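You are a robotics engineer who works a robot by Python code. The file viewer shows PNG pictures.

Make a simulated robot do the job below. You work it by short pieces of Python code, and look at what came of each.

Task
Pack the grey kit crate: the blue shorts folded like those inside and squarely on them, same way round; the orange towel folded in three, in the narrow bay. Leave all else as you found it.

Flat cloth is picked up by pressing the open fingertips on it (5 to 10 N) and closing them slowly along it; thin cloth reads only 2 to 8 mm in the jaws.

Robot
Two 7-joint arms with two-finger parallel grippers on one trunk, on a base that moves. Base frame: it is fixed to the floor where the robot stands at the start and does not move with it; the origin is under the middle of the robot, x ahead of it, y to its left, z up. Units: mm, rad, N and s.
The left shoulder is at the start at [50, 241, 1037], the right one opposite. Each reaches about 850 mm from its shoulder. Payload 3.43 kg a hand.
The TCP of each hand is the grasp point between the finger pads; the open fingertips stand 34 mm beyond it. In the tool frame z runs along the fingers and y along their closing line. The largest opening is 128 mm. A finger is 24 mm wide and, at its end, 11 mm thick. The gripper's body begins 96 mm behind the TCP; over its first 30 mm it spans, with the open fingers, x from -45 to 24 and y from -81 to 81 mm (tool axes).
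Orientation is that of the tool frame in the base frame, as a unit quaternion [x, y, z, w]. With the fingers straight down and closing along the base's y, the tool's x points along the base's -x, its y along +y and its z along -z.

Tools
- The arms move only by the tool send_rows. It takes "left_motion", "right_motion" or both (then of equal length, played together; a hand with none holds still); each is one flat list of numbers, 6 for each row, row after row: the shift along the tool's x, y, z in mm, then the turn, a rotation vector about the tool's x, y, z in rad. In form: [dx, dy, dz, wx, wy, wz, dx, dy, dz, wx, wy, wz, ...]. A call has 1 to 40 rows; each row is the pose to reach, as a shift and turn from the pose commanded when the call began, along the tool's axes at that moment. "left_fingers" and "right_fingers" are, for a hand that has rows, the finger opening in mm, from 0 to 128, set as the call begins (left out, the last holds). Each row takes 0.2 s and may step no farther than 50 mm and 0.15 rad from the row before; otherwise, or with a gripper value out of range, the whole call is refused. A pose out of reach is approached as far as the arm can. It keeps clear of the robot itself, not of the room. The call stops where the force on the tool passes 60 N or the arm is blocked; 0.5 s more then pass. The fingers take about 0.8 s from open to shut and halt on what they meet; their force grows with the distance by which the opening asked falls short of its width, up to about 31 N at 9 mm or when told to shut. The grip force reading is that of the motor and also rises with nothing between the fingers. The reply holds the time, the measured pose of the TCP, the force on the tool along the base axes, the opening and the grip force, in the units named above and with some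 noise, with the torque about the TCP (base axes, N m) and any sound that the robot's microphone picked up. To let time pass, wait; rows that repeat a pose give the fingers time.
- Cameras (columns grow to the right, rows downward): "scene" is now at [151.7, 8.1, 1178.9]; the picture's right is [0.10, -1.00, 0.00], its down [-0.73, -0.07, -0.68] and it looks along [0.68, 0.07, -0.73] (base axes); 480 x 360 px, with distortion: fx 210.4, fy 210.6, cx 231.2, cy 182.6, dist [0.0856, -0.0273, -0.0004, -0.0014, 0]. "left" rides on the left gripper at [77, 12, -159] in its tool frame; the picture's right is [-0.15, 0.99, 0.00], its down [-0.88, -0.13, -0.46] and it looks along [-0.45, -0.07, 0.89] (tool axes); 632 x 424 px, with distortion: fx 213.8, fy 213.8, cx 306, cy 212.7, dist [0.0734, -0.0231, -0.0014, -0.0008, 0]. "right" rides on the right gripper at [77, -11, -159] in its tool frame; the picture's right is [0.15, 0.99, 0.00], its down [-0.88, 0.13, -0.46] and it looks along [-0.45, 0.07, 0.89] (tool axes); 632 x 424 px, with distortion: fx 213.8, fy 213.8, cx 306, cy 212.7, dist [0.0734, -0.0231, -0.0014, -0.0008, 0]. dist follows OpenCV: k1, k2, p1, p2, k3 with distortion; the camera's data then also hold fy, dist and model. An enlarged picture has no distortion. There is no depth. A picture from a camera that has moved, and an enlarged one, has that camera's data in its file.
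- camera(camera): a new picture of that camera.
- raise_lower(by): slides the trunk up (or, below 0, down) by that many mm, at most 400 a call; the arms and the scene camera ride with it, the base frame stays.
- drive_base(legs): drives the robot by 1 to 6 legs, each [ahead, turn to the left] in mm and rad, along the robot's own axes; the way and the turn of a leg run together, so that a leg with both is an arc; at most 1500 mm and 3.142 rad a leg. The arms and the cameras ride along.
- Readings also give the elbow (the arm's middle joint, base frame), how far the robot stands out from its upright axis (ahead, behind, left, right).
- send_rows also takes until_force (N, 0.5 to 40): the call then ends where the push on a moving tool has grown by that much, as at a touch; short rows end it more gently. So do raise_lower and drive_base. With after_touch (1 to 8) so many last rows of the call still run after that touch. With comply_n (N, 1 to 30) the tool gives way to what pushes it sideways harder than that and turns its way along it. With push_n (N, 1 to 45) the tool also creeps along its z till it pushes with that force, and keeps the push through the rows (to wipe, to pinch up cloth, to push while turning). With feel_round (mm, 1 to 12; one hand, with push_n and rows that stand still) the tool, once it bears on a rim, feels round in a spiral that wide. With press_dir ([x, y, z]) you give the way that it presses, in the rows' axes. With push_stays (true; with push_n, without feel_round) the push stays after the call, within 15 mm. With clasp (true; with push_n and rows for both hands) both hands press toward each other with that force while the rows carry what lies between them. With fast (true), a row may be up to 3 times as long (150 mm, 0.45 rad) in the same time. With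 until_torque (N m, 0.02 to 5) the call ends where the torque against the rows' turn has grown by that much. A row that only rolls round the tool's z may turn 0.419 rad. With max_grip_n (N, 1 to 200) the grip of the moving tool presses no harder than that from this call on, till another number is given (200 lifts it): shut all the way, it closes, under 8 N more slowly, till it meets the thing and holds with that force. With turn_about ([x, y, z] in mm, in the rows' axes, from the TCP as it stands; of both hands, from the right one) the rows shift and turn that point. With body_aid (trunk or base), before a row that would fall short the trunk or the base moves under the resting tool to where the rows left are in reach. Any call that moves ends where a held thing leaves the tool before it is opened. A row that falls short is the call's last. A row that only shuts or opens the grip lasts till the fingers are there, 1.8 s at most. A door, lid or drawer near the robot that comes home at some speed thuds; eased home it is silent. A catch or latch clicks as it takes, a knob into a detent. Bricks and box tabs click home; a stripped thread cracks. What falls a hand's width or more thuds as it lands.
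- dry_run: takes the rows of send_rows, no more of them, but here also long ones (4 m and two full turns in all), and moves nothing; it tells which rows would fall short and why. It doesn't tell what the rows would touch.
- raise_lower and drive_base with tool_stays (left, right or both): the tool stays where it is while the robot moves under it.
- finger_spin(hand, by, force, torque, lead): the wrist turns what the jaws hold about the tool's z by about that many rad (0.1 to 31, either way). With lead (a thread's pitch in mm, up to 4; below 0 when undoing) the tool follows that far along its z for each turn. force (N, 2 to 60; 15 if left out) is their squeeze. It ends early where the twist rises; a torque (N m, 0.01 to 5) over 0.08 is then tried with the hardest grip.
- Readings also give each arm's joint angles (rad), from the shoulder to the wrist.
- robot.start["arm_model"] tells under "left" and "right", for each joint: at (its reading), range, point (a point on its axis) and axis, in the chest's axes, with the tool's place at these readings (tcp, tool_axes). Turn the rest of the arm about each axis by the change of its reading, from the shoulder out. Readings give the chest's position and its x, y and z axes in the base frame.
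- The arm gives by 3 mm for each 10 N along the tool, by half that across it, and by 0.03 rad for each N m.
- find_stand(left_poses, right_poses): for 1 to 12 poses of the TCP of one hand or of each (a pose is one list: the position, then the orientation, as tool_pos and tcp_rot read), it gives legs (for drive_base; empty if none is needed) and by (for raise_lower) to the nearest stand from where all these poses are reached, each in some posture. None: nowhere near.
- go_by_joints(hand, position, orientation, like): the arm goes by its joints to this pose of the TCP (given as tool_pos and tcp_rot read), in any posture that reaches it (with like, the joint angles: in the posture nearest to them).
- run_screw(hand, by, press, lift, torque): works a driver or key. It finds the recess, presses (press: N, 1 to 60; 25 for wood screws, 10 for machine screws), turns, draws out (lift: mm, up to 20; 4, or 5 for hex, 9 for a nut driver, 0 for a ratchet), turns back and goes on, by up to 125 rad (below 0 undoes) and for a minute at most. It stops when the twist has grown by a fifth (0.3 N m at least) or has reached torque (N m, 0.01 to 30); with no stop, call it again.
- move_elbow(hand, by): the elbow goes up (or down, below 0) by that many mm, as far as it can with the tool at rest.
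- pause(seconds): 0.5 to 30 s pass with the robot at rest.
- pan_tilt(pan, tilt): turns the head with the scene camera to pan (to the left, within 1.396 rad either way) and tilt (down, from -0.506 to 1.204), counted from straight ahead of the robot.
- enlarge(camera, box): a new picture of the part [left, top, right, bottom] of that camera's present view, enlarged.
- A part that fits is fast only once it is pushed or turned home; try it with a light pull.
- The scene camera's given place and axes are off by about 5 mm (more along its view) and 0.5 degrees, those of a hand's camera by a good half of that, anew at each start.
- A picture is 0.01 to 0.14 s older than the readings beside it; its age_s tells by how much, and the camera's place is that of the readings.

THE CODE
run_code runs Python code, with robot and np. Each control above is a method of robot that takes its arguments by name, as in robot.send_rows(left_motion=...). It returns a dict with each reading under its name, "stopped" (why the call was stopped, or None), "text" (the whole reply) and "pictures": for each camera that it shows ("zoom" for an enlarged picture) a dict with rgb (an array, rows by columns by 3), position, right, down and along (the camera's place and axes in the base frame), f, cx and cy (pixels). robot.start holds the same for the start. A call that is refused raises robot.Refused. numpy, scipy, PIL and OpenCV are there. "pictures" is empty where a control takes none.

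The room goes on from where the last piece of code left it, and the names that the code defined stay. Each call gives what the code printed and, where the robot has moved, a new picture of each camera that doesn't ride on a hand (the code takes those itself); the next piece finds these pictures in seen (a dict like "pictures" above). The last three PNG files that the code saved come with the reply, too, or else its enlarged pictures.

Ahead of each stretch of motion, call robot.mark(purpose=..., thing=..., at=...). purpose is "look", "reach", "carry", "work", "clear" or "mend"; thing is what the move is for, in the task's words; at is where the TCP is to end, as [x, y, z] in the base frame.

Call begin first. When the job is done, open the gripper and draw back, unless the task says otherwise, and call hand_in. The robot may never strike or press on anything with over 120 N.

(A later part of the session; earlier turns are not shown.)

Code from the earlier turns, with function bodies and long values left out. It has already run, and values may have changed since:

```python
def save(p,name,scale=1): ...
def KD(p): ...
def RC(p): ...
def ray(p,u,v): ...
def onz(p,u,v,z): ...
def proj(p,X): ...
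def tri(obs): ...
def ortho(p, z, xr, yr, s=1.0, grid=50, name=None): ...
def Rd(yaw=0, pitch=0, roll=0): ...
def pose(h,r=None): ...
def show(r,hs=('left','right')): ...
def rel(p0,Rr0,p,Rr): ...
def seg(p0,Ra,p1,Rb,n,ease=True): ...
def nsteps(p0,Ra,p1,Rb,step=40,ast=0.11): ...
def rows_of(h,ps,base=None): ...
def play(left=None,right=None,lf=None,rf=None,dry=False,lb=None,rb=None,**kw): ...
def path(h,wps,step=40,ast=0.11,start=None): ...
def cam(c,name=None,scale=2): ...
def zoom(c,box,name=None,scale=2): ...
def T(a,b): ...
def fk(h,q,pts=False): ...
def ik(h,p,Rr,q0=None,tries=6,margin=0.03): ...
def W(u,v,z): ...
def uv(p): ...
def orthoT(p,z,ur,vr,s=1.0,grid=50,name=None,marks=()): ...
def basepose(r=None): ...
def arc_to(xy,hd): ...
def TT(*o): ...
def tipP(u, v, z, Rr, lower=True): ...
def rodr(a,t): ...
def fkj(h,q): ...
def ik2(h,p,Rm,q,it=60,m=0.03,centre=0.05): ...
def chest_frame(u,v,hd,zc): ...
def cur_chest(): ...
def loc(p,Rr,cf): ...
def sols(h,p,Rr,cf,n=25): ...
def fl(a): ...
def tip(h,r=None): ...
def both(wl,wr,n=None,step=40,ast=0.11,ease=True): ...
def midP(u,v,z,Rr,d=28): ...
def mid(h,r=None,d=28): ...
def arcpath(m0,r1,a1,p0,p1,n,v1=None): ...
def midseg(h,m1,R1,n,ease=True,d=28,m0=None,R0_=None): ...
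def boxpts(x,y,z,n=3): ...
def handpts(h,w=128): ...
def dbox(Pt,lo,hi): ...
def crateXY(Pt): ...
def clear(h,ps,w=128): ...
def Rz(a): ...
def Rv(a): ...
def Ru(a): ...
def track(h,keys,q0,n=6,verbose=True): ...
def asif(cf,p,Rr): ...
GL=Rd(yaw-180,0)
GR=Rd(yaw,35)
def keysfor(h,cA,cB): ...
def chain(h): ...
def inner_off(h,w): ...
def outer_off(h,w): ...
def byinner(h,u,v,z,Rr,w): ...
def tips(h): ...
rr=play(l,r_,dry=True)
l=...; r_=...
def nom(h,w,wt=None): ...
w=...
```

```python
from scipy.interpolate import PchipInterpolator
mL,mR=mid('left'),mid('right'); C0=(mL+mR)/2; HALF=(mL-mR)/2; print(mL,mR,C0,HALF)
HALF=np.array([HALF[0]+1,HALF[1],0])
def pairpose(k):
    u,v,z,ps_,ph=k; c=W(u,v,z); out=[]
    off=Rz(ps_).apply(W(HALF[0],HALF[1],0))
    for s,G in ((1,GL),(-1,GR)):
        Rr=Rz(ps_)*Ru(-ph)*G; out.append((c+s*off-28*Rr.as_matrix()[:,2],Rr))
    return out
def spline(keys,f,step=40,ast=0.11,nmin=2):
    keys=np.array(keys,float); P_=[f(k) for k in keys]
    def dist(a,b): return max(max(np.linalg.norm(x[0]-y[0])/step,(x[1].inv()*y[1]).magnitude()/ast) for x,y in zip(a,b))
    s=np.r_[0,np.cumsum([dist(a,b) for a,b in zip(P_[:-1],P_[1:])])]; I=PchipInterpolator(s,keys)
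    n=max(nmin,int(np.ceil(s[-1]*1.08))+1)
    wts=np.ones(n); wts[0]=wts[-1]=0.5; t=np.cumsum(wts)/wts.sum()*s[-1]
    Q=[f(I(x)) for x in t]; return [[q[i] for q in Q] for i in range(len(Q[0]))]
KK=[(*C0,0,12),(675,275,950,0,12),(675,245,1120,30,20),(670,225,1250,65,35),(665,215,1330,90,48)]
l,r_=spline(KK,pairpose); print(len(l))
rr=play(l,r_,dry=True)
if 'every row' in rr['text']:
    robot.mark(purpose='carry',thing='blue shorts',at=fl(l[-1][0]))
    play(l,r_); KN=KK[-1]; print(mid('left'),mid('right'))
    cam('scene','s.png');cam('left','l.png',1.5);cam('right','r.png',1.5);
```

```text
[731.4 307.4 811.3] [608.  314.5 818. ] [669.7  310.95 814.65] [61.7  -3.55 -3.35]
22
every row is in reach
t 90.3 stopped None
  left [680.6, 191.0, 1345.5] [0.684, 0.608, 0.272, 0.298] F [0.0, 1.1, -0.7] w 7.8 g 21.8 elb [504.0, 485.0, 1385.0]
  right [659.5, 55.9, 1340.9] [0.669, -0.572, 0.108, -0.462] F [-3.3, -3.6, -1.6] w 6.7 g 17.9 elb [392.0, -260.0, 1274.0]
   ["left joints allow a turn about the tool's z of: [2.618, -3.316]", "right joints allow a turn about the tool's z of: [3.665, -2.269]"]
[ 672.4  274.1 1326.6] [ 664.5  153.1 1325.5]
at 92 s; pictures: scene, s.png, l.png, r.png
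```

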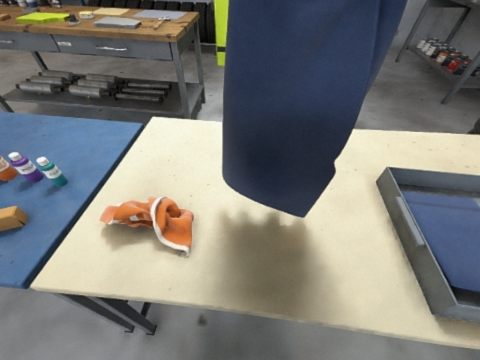

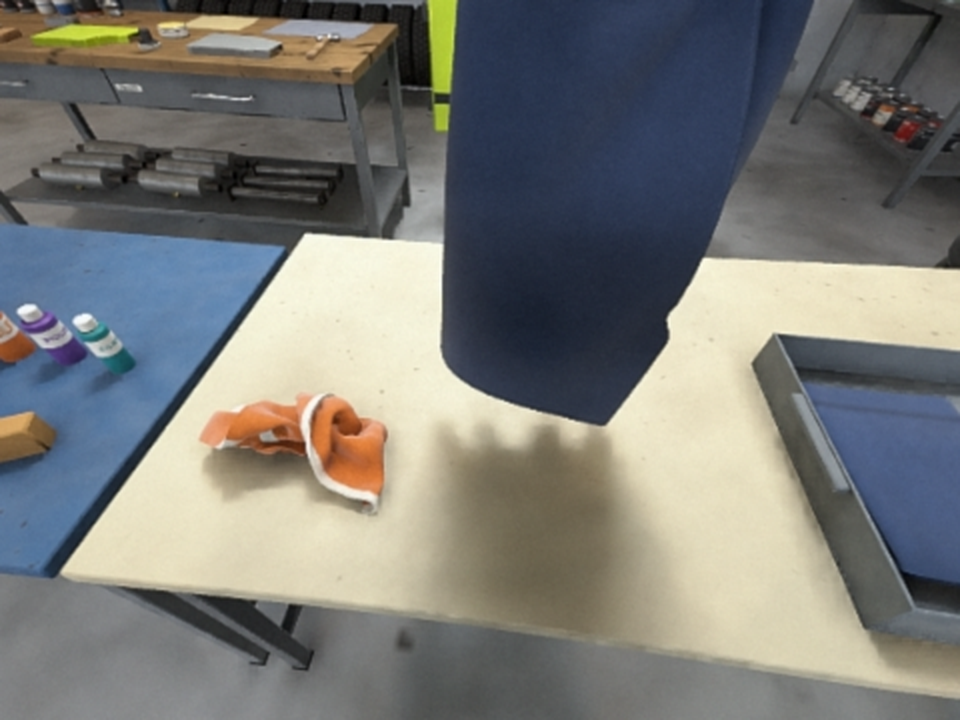

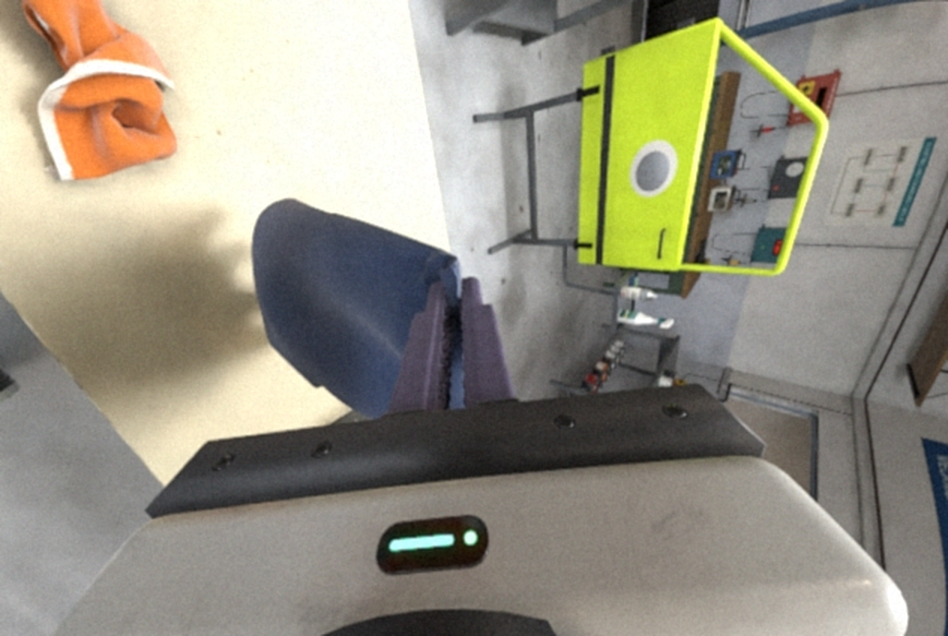

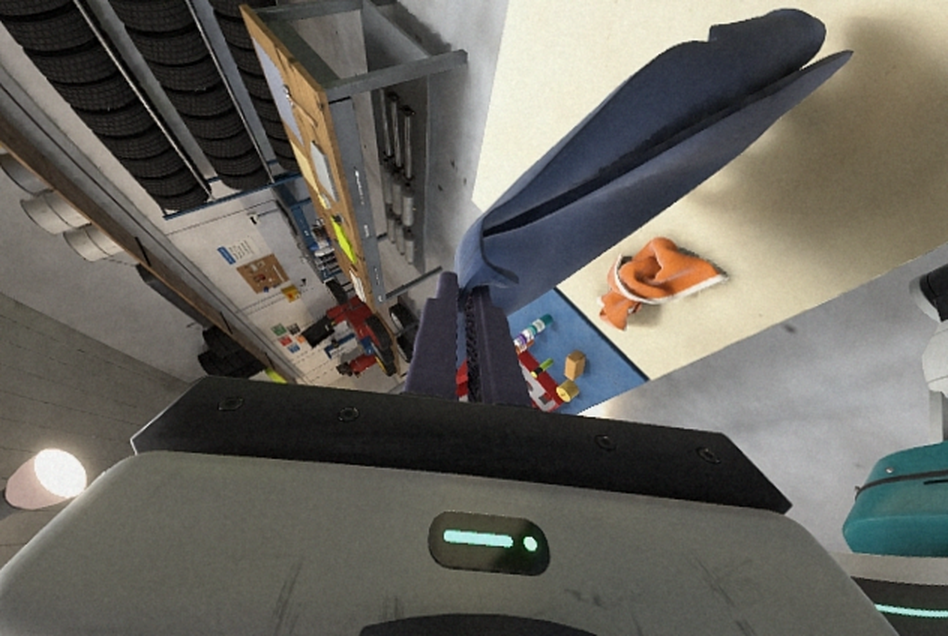

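```python
a=zoom('scene',[190,0,420,230],'z1.png',2.5); b=zoom('left',[150,110,320,290],'z2.png',2); c=zoom('right',[290,0,590,220],'z3.png',2)
s_=cam('scene');lc=cam('left');rc=cam('right')
print('near outer hem',TT((s_,605,426,2),(rc,851,51,1.5)))
print('near outer notch',TT((s_,667,318,2),(lc,325,387,1.5)))
print('left hem',TT((s_,443,350,2),(lc,290,200,1.5)))
```

```text
near outer hem (array([656.4, 108.8, 861.5]), [3.3, 3.3])
near outer notch (array([ 655.3,   98. , 1053.5]), [1.3, 1.3])
left hem (array([763.4, 334.4, 877.1]), [9.4, 9.4])
at 94 s; pictures: z1.png, z2.png, z3.png
```

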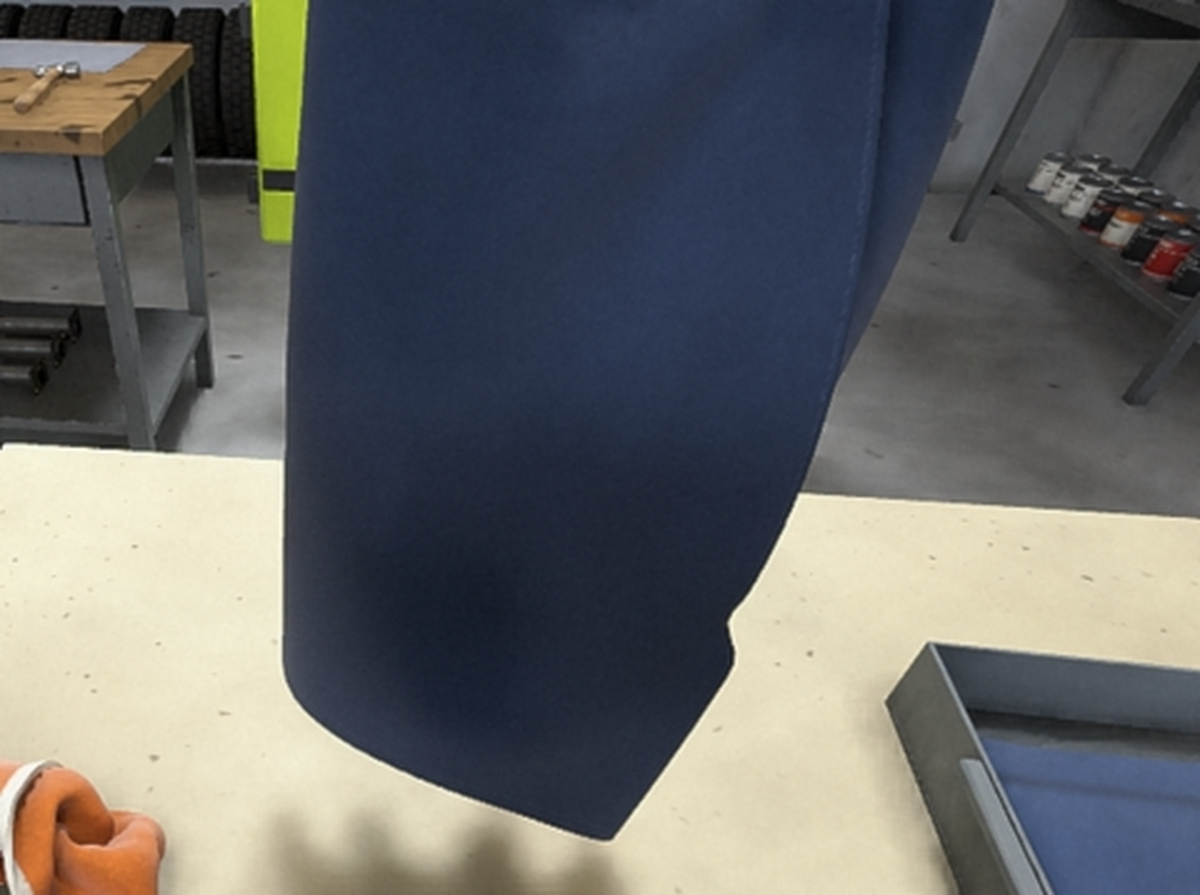

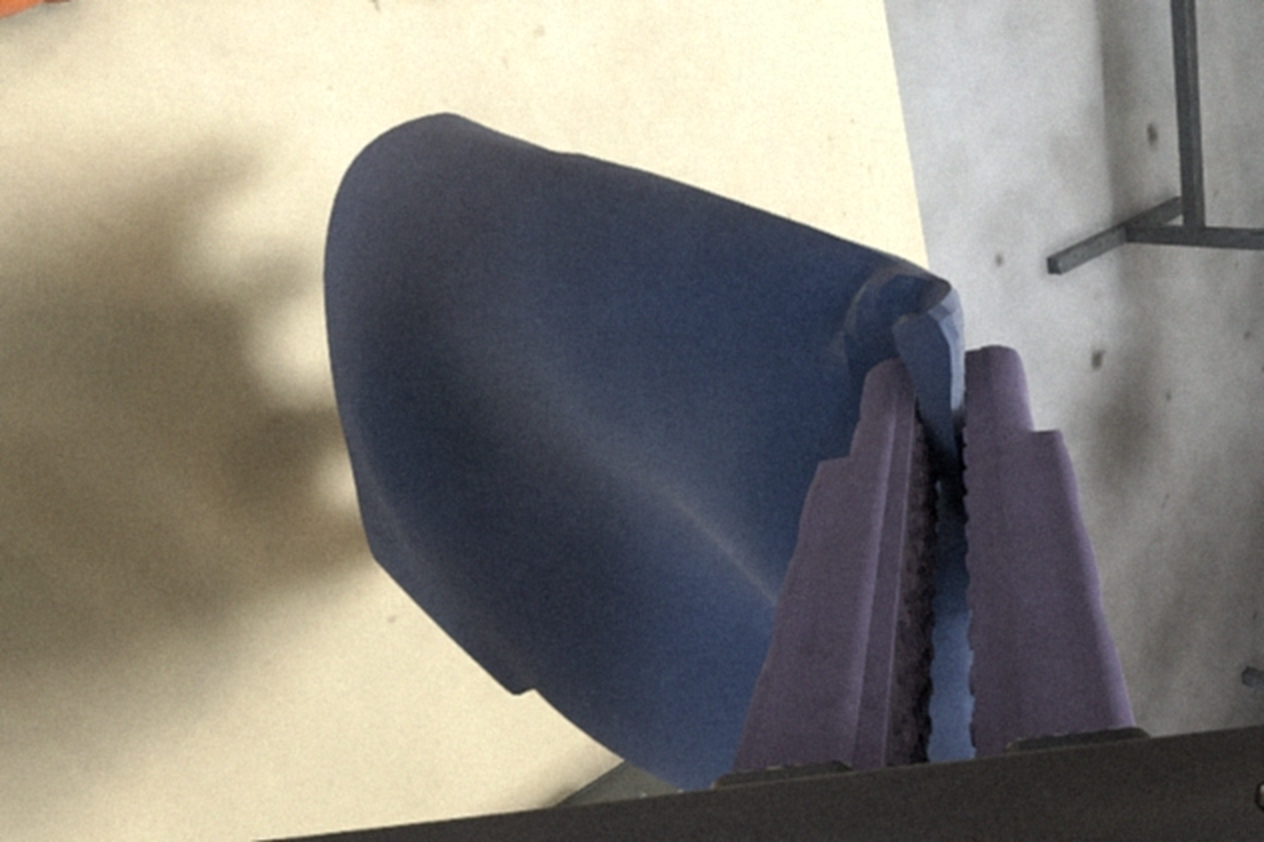

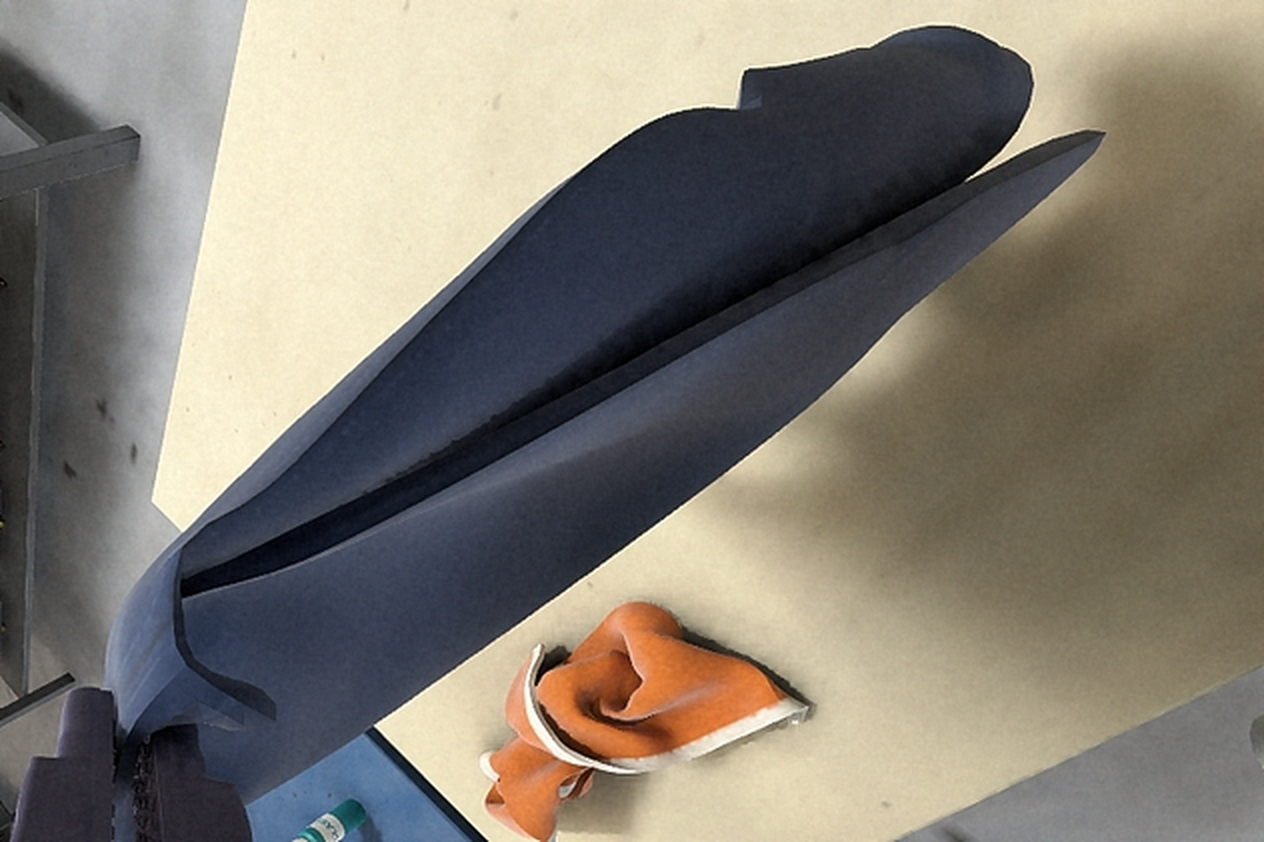

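```python
def pairpose(k):
    u,v,z,ps_,ph,tl=k; c=W(u,v,z); out=[]
    B=Rz(ps_)*Rv(tl); off=B.apply(W(HALF[0],HALF[1],0))
    for s,G in ((1,GL),(-1,GR)):
        Rr=B*Ru(-ph)*G; out.append((c+s*off-28*Rr.as_matrix()[:,2],Rr))
    return out
def curk(ph,tl):
    a,b=mid('left'),mid('right'); c=(a+b)/2
    Rr=pose('left')[1]*(Rv(tl)*Ru(-ph)*GL).inv(); return (*c,np.degrees(Rr.as_rotvec()[2]),ph,tl)
robot.mark(purpose='carry',thing='blue shorts',at=fl(W(760,100,1330)))
show(robot.drive_base(legs=[[0,float(np.radians(-16.5))]])); k0=curk(48,0); print(k0)
k1=(765,45,1310,74,52,15)
l,r_=spline([k0,k1],pairpose,step=32)
rr=play(l,r_,dry=True)
if 'every row' in rr['text']:
    play(l,r_); print(mid('left'),mid('right'))
    s_=cam('scene','s.png');lc=cam('left','l.png',1.5);rc=cam('right','r.png',1.5);
```

```text
t 95.4 stopped None
  left [650.4, 53.8, 1345.5] [0.766, 0.501, 0.224, 0.336] F [-0.6, 0.2, -0.3] w 7.8 g 22.0 elb [566.0, 387.0, 1384.0]
  right [592.1, -69.9, 1341.1] [-0.579, 0.664, -0.173, 0.441] F [-4.2, -3.5, -1.4] w 6.7 g 17.8 elb [246.0, -297.0, 1274.0]
(np.float64(637.85), np.float64(71.2), np.float64(1326.15), np.float64(73.63790216606155), 48, 0)
every row is in reach
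t 97.1 stopped None
  left [770.0, 9.1, 1342.2] [0.775, 0.444, 0.338, 0.298] F [-1.3, 1.3, -1.5] w 7.8 g 21.7 elb [559.0, 323.0, 1367.0]
  right [714.1, -114.1, 1303.1] [-0.514, 0.637, -0.151, 0.554] F [-1.9, -2.6, -0.2] w 6.7 g 17.2 elb [278.0, -296.0, 1216.0]
   ["left joints allow a turn about the tool's z of: [2.269, -4.189]", "right joints allow a turn about the tool's z of: [3.84, -2.094]"]
[ 785.4  102.4 1325.6] [ 745.4  -11.5 1293.6]
at 99 s; pictures: scene, s.png, l.png, r.png
```

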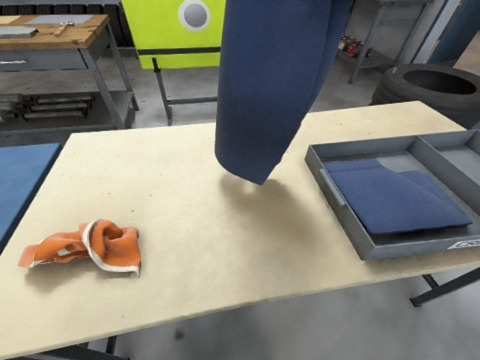

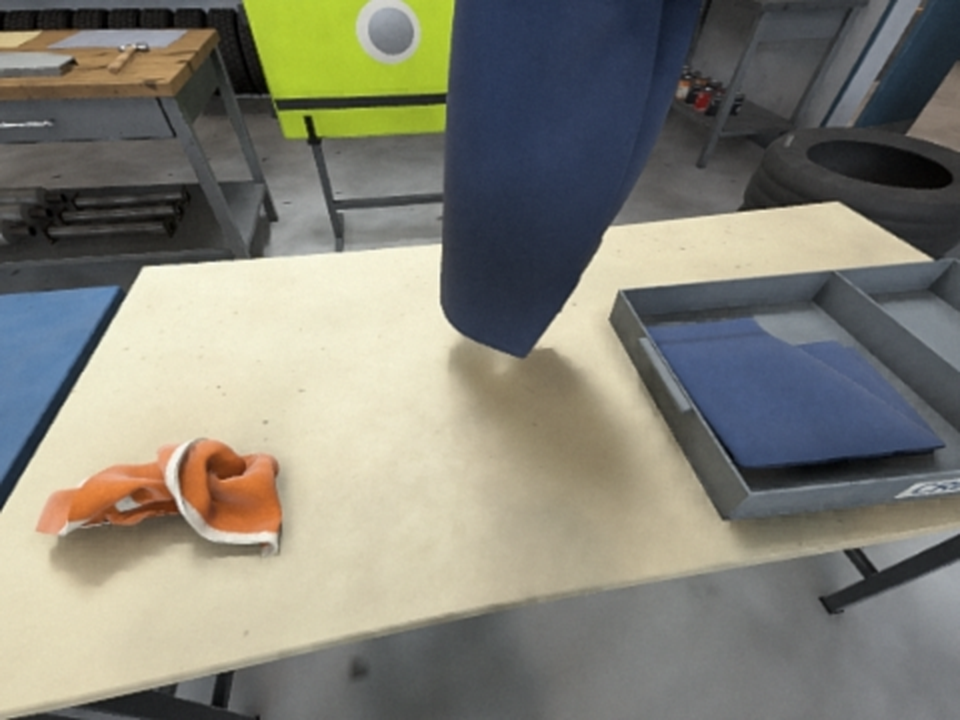

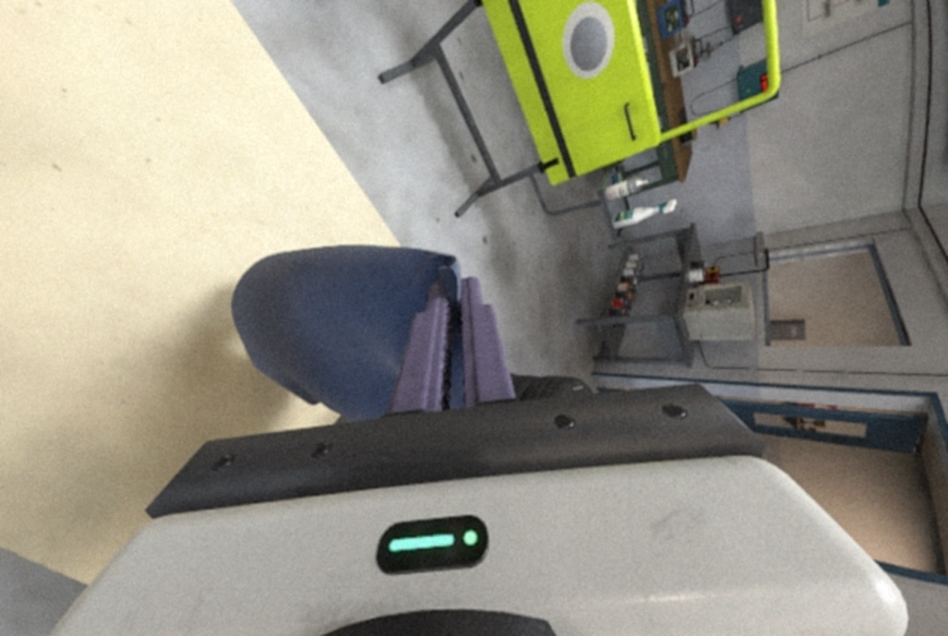

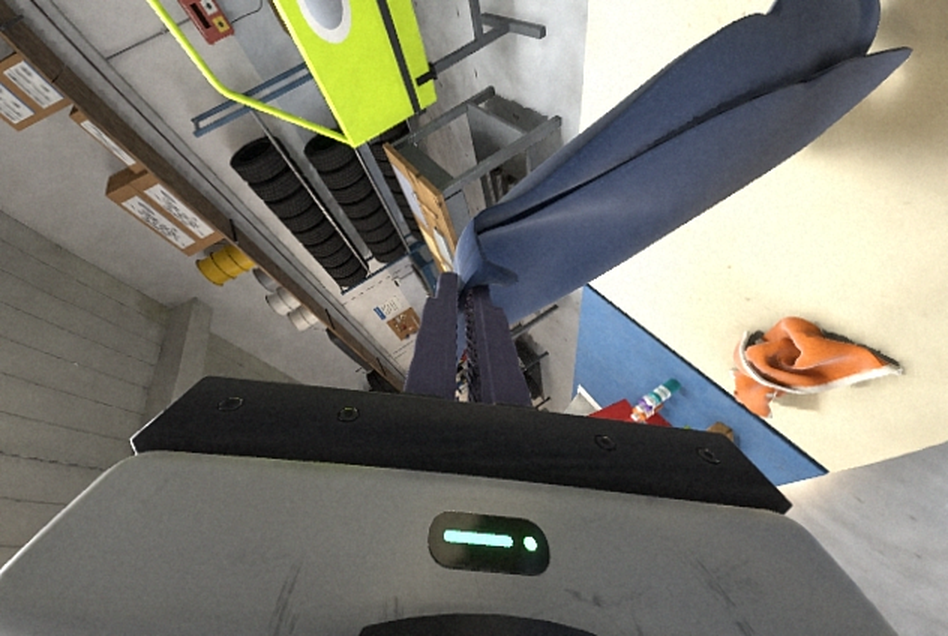

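```python
dd=np.array([-np.cos(np.radians(16)),np.sin(np.radians(16))])
def along(s): return np.array([765,45])+s*dd
k2=(*along(25),1250,74,50,13); k3=(*along(150),1130,75,45,8)
l,r_=spline([k1,k2,k3],pairpose,step=30)
rr=play(l,r_,dry=True)
if 'every row' in rr['text']:
    robot.mark(purpose='work',thing='blue shorts',at=fl(l[-1][0]))
    play(l,r_); print(mid('left'),mid('right'))
    s_=cam('scene','s.png');lc=cam('left','l.png',1.5);rc=cam('right','r.png',1.5);
```

```text
every row is in reach
t 104.5 stopped None
  left [633.5, 70.1, 1159.2] [0.779, 0.492, 0.267, 0.283] F [-0.3, -1.0, 0.2] w 7.8 g 22.3 elb [605.9, 380.0, 1320.0]
  right [577.8, -57.4, 1135.2] [-0.554, 0.662, -0.12, 0.491] F [-3.3, -2.2, -1.0] w 6.7 g 17.8 elb [163.0, -326.0, 1173.0]
   ["left joints allow a turn about the tool's z of: [2.967, -2.967]", "right joints allow a turn about the tool's z of: [3.491, -2.443]"]
[ 639.9  145.3 1139.7] [ 600.9   27.9 1121.5]
at 105 s; pictures: scene, s.png, l.png, r.png
```

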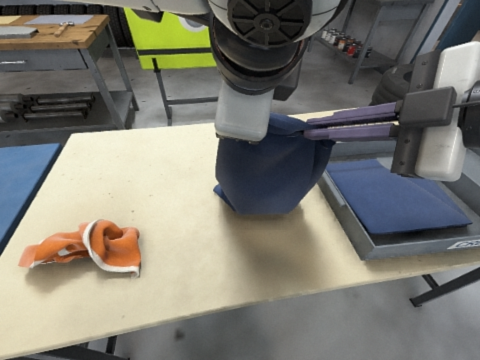

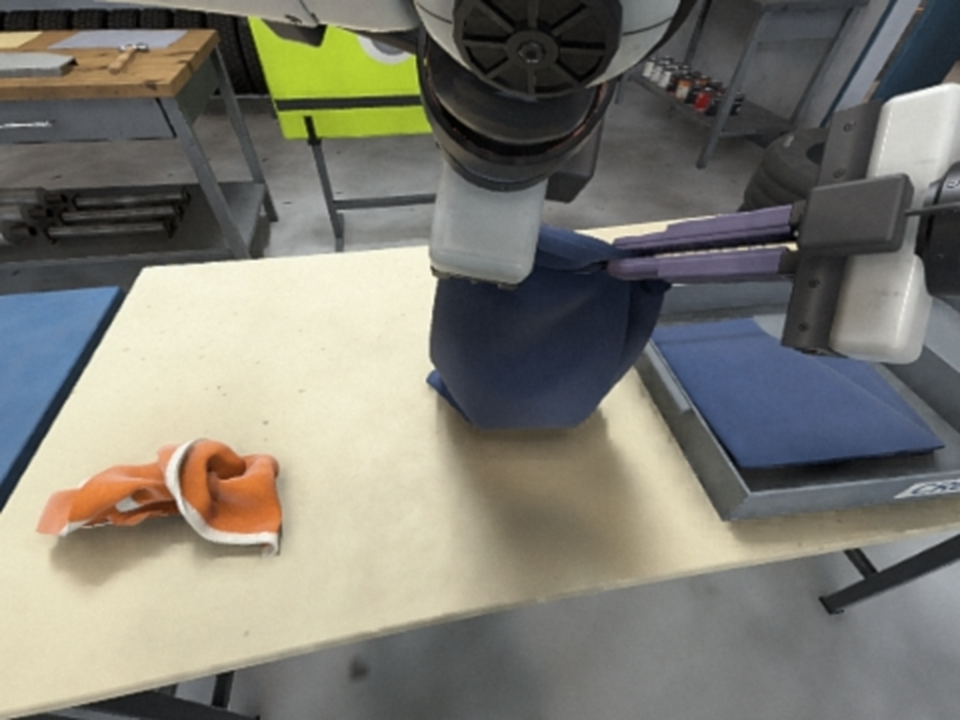

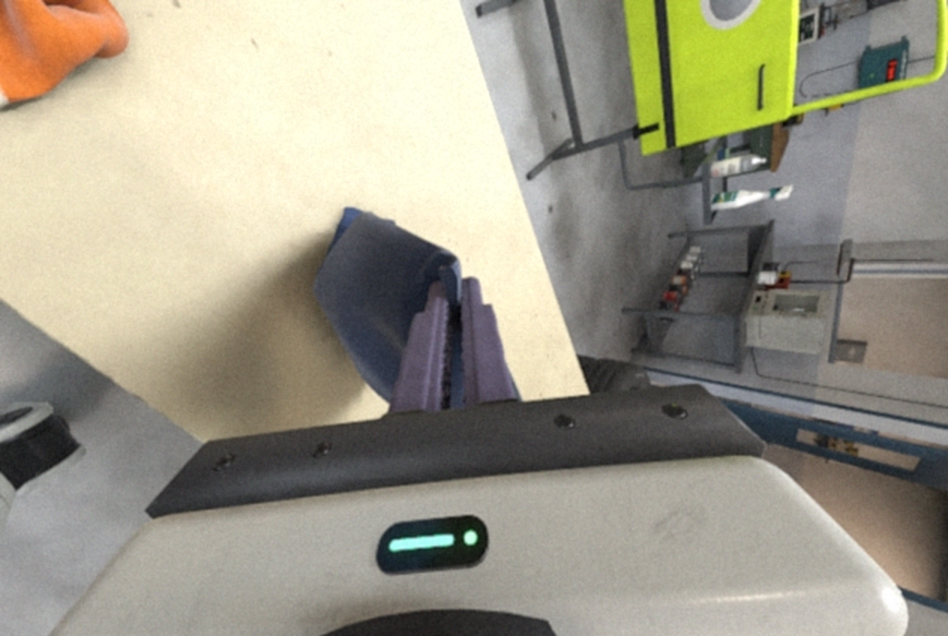

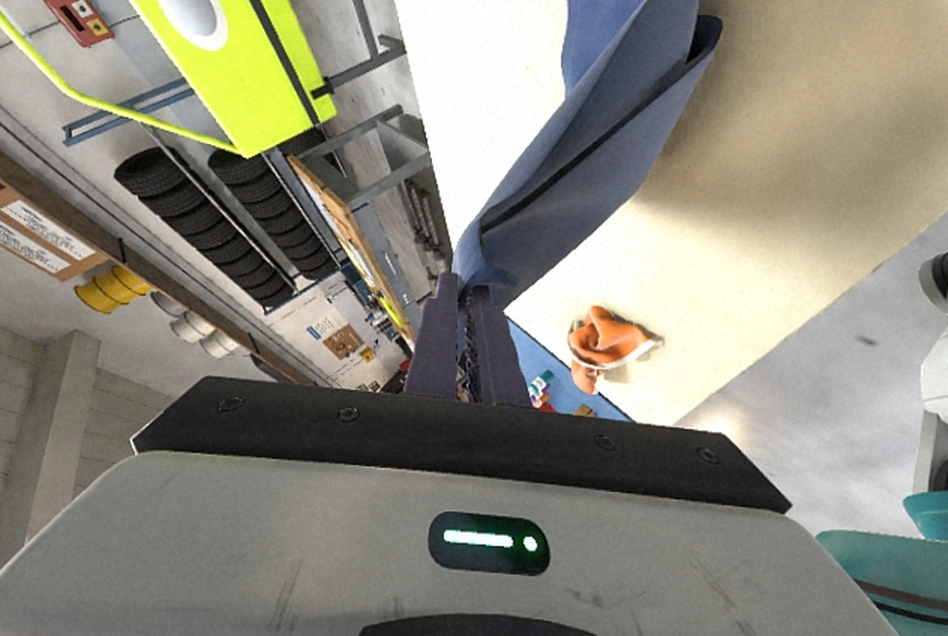

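```python
k4=(*along(255),1020,78,45,4); k5=(*along(345),925,82,50,1)
robot.mark(purpose='work',thing='blue shorts',at=fl(pairpose(k5)[0][0]))
show(robot.drive_base(legs=[[-240,0]],tool_stays='both')); print(mid('left'),mid('right'))
l,r_=spline([k3,k4,k5],pairpose,step=32)
clear('left',l,8);clear('right',r_,8)
rr=play(l,r_,dry=True)
if 'every row' in rr['text']:
    play(l,r_); print(mid('left'),mid('right'))
    s_=cam('scene','s.png');lc=cam('left','l.png',1.5);rc=cam('right','r.png',1.5);
```

```text
t 110.8 stopped None
  left [637.0, 69.0, 1158.7] [0.779, 0.493, 0.267, 0.28] F [-1.4, 1.7, -1.5] w 7.8 g 21.9 elb [380.0, 392.0, 1273.0]
  right [581.7, -58.7, 1134.9] [-0.554, 0.662, -0.119, 0.491] F [-2.5, -2.1, -0.9] w 6.7 g 17.8 elb [111.0, -176.0, 1161.0]
[ 643.4  144.8 1139.1] [ 604.9   27.1 1121.2]
left clear (table,crate) {'cam': (263, 479), 'body': (197, 367), 'wrist': (272, 413), 'fing': (111, 335)}
right clear (table,crate) {'cam': (204, 196), 'body': (187, 228), 'wrist': (245, 248), 'fing': (106, 220)}
every row is in reach
t 113.6 stopped None
  left [445.7, 150.1, 944.4] [0.723, 0.547, 0.263, 0.331] F [-0.4, 1.3, 2.4] w 7.8 g 21.7 elb [413.0, 447.0, 1177.0]
  right [405.5, 15.1, 938.2] [0.622, -0.608, 0.152, -0.47] F [-2.3, -2.8, -0.2] w 6.7 g 17.3 elb [-37.0, -220.0, 1093.0]
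   ["left joints allow a turn about the tool's z of: [3.316, -3.84]", "right joints allow a turn about the tool's z of: [4.712, -4.363]"]
[445.  201.3 926.4] [420.3  78.8 923.9]
at 114 s; pictures: scene, s.png, l.png, r.png
```

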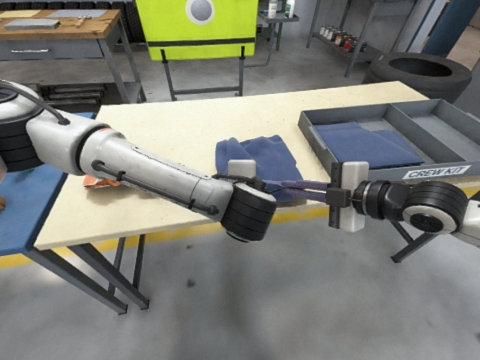

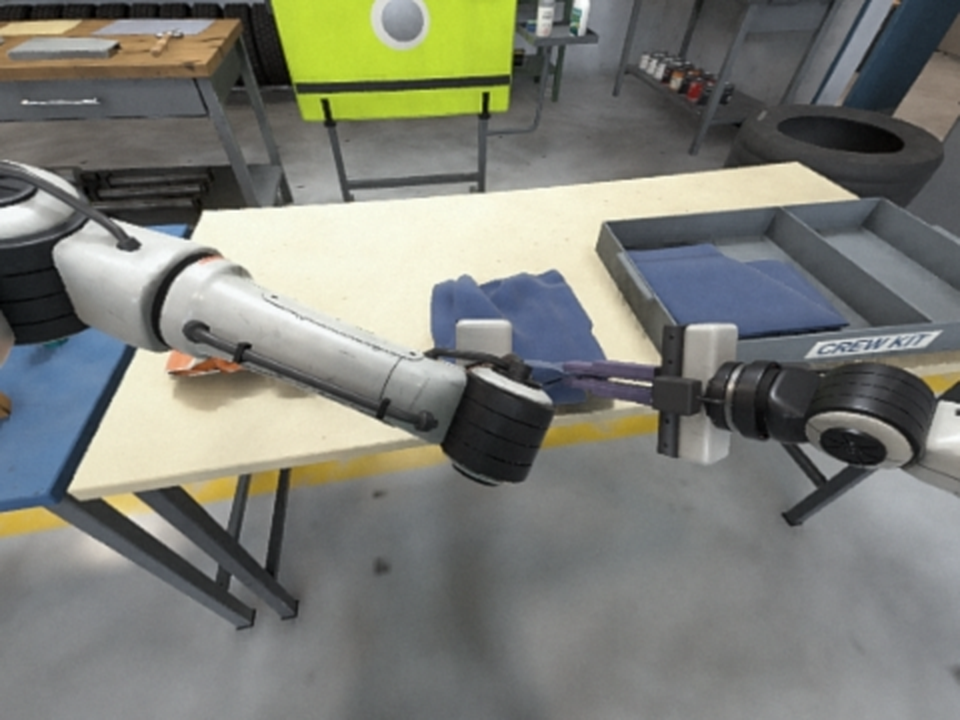

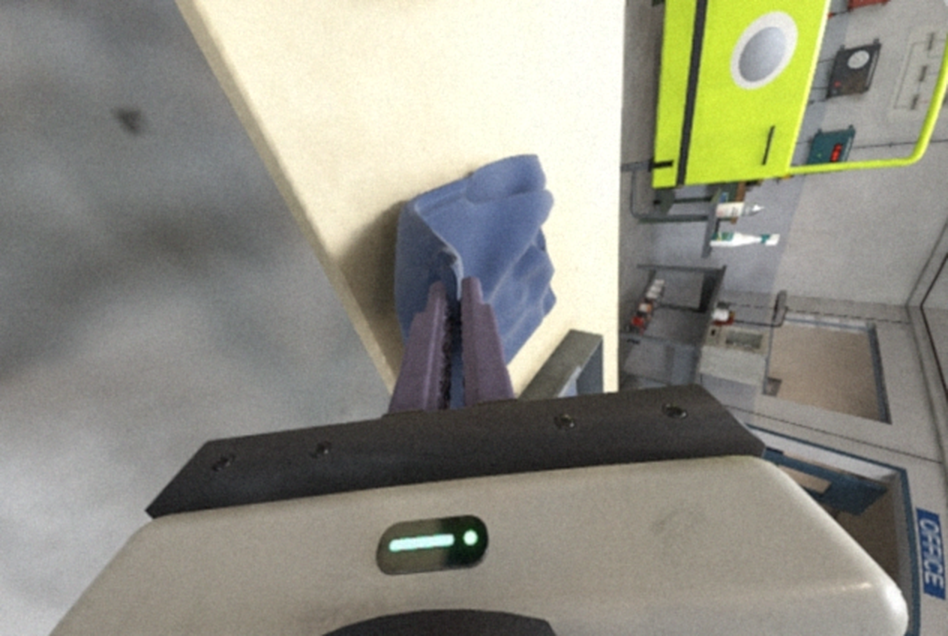

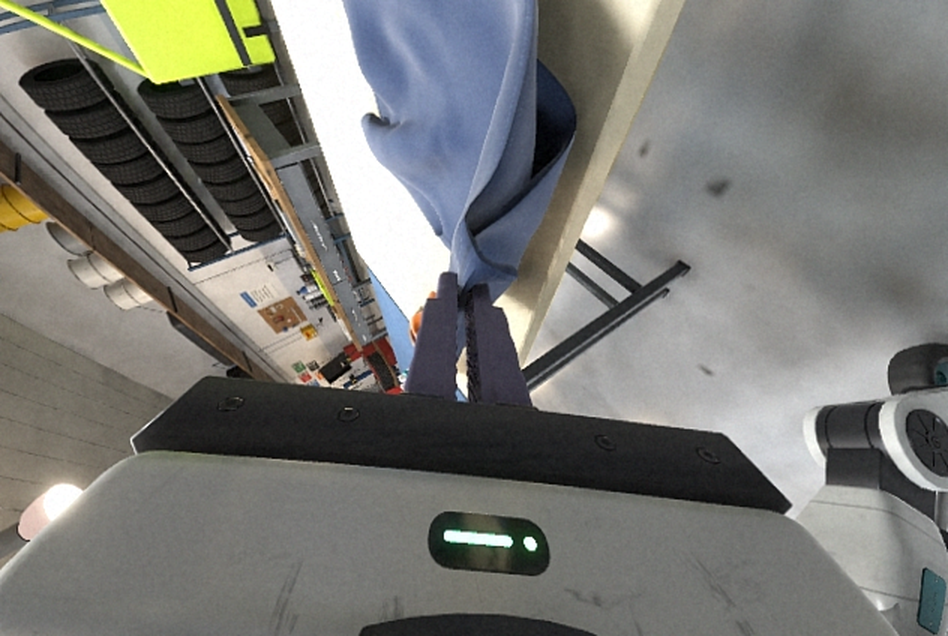

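```python
a=zoom('scene',[200,120,320,210],'z1.png',2.5); b=zoom('left',[250,85,400,255],'z2.png',2)
orthoT(a,812,(430,900),(-130,320),2.2,grid=25,name='o1.png');
```

```text
at 114 s; pictures: z1.png, z2.png, o1.png
```

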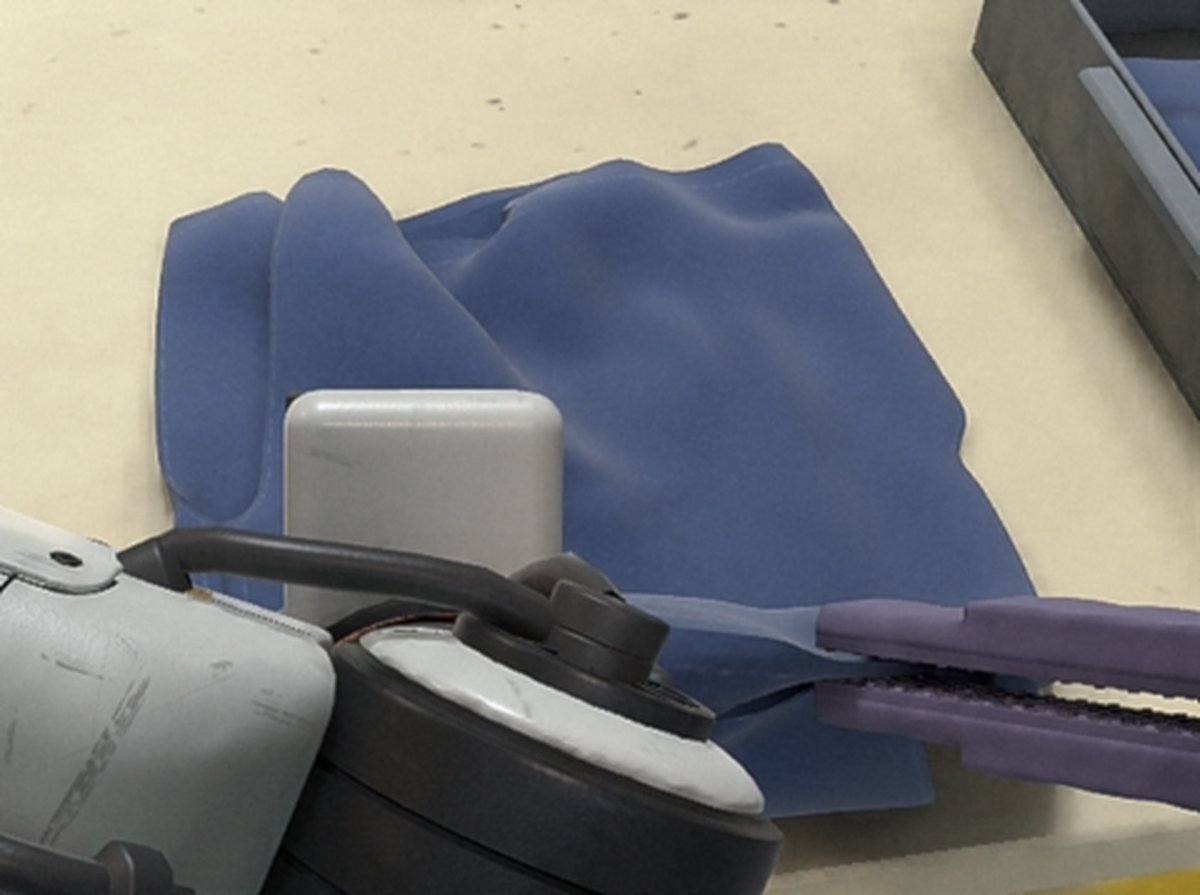

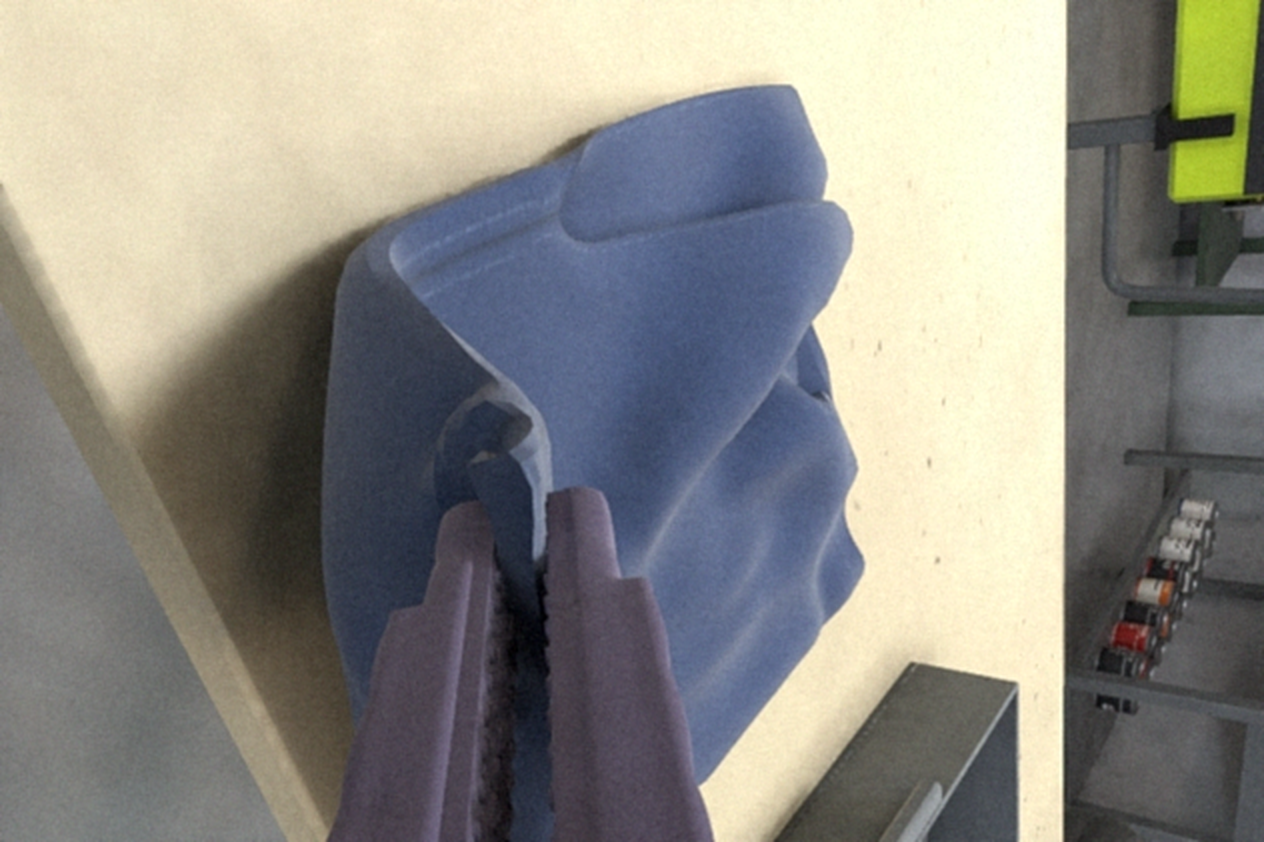

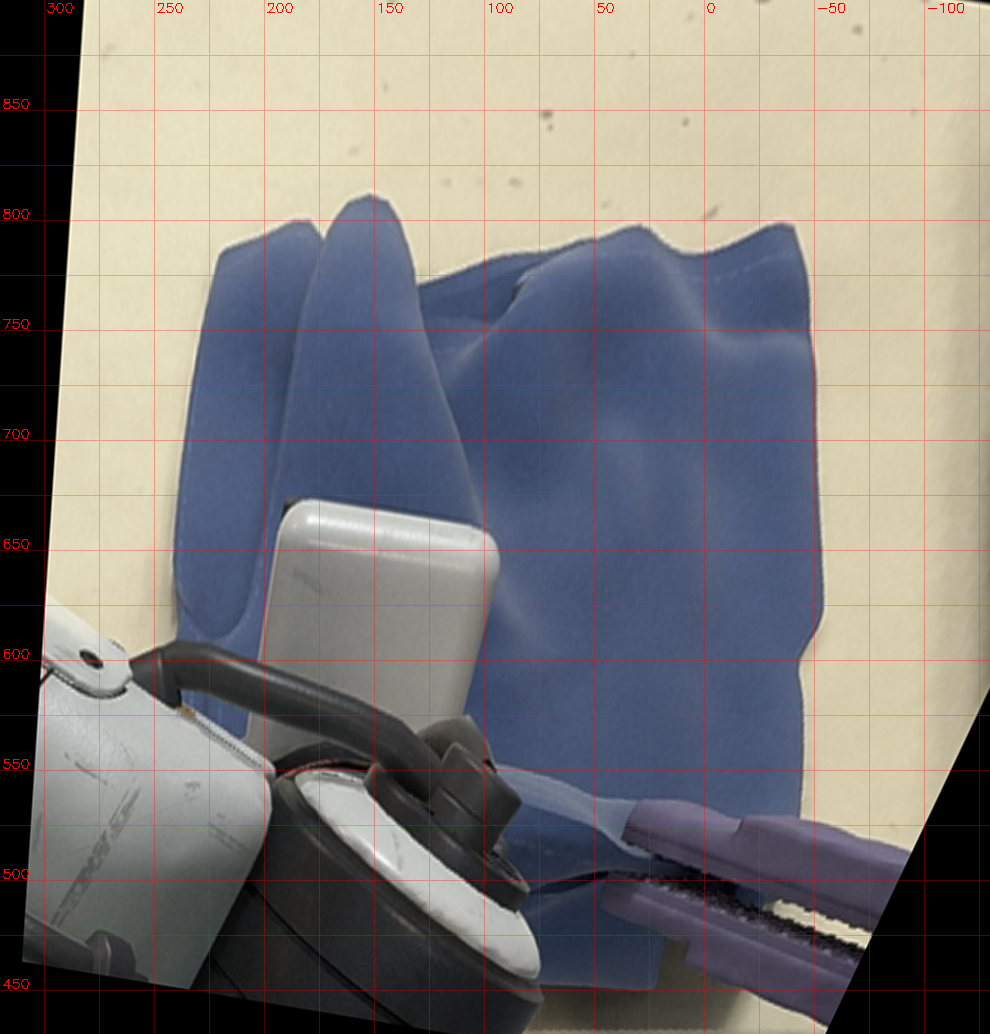

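```python
k6=(375,160,835,87,55,0)
l,r_=spline([k5,k6],pairpose,step=30)
clear('left',l,8);clear('right',r_,8)
rr=play(l,r_,dry=True)
if 'every row' in rr['text']:
    robot.mark(purpose='work',thing='blue shorts',at=fl(l[-1][0]))
    play(l,r_); print(mid('left'),mid('right'))
    a=zoom('scene',[195,125,325,222],'z1.png',2.5); lc=cam('left','l.png',1.5);rc=cam('right','r.png',1.5);
```

```text
left clear (table,crate) {'cam': (238, 482), 'body': (188, 369), 'wrist': (256, 416), 'fing': (59, 340)}
right clear (table,crate) {'cam': (172, 191), 'body': (169, 227), 'wrist': (215, 248), 'fing': (65, 223)}
every row is in reach
t 115.7 stopped None
  left [383.5, 177.6, 850.6] [0.68, 0.569, 0.296, 0.355] F [0.3, -2.0, 1.4] w 7.8 g 21.7 elb [389.0, 408.0, 1102.0]
  right [356.1, 38.8, 848.4] [0.65, -0.561, 0.163, -0.487] F [-3.4, -2.3, -0.8] w 6.5 g 17.6 elb [-69.0, -209.0, 1058.0]
   ["left joints allow a turn about the tool's z of: [2.094, -3.491]", "right joints allow a turn about the tool's z of: [5.061, -4.363]"]
[381.5 222.4 834.6] [368.1  97.6 835.2]
at 116 s; pictures: scene, z1.png, l.png, r.png
```

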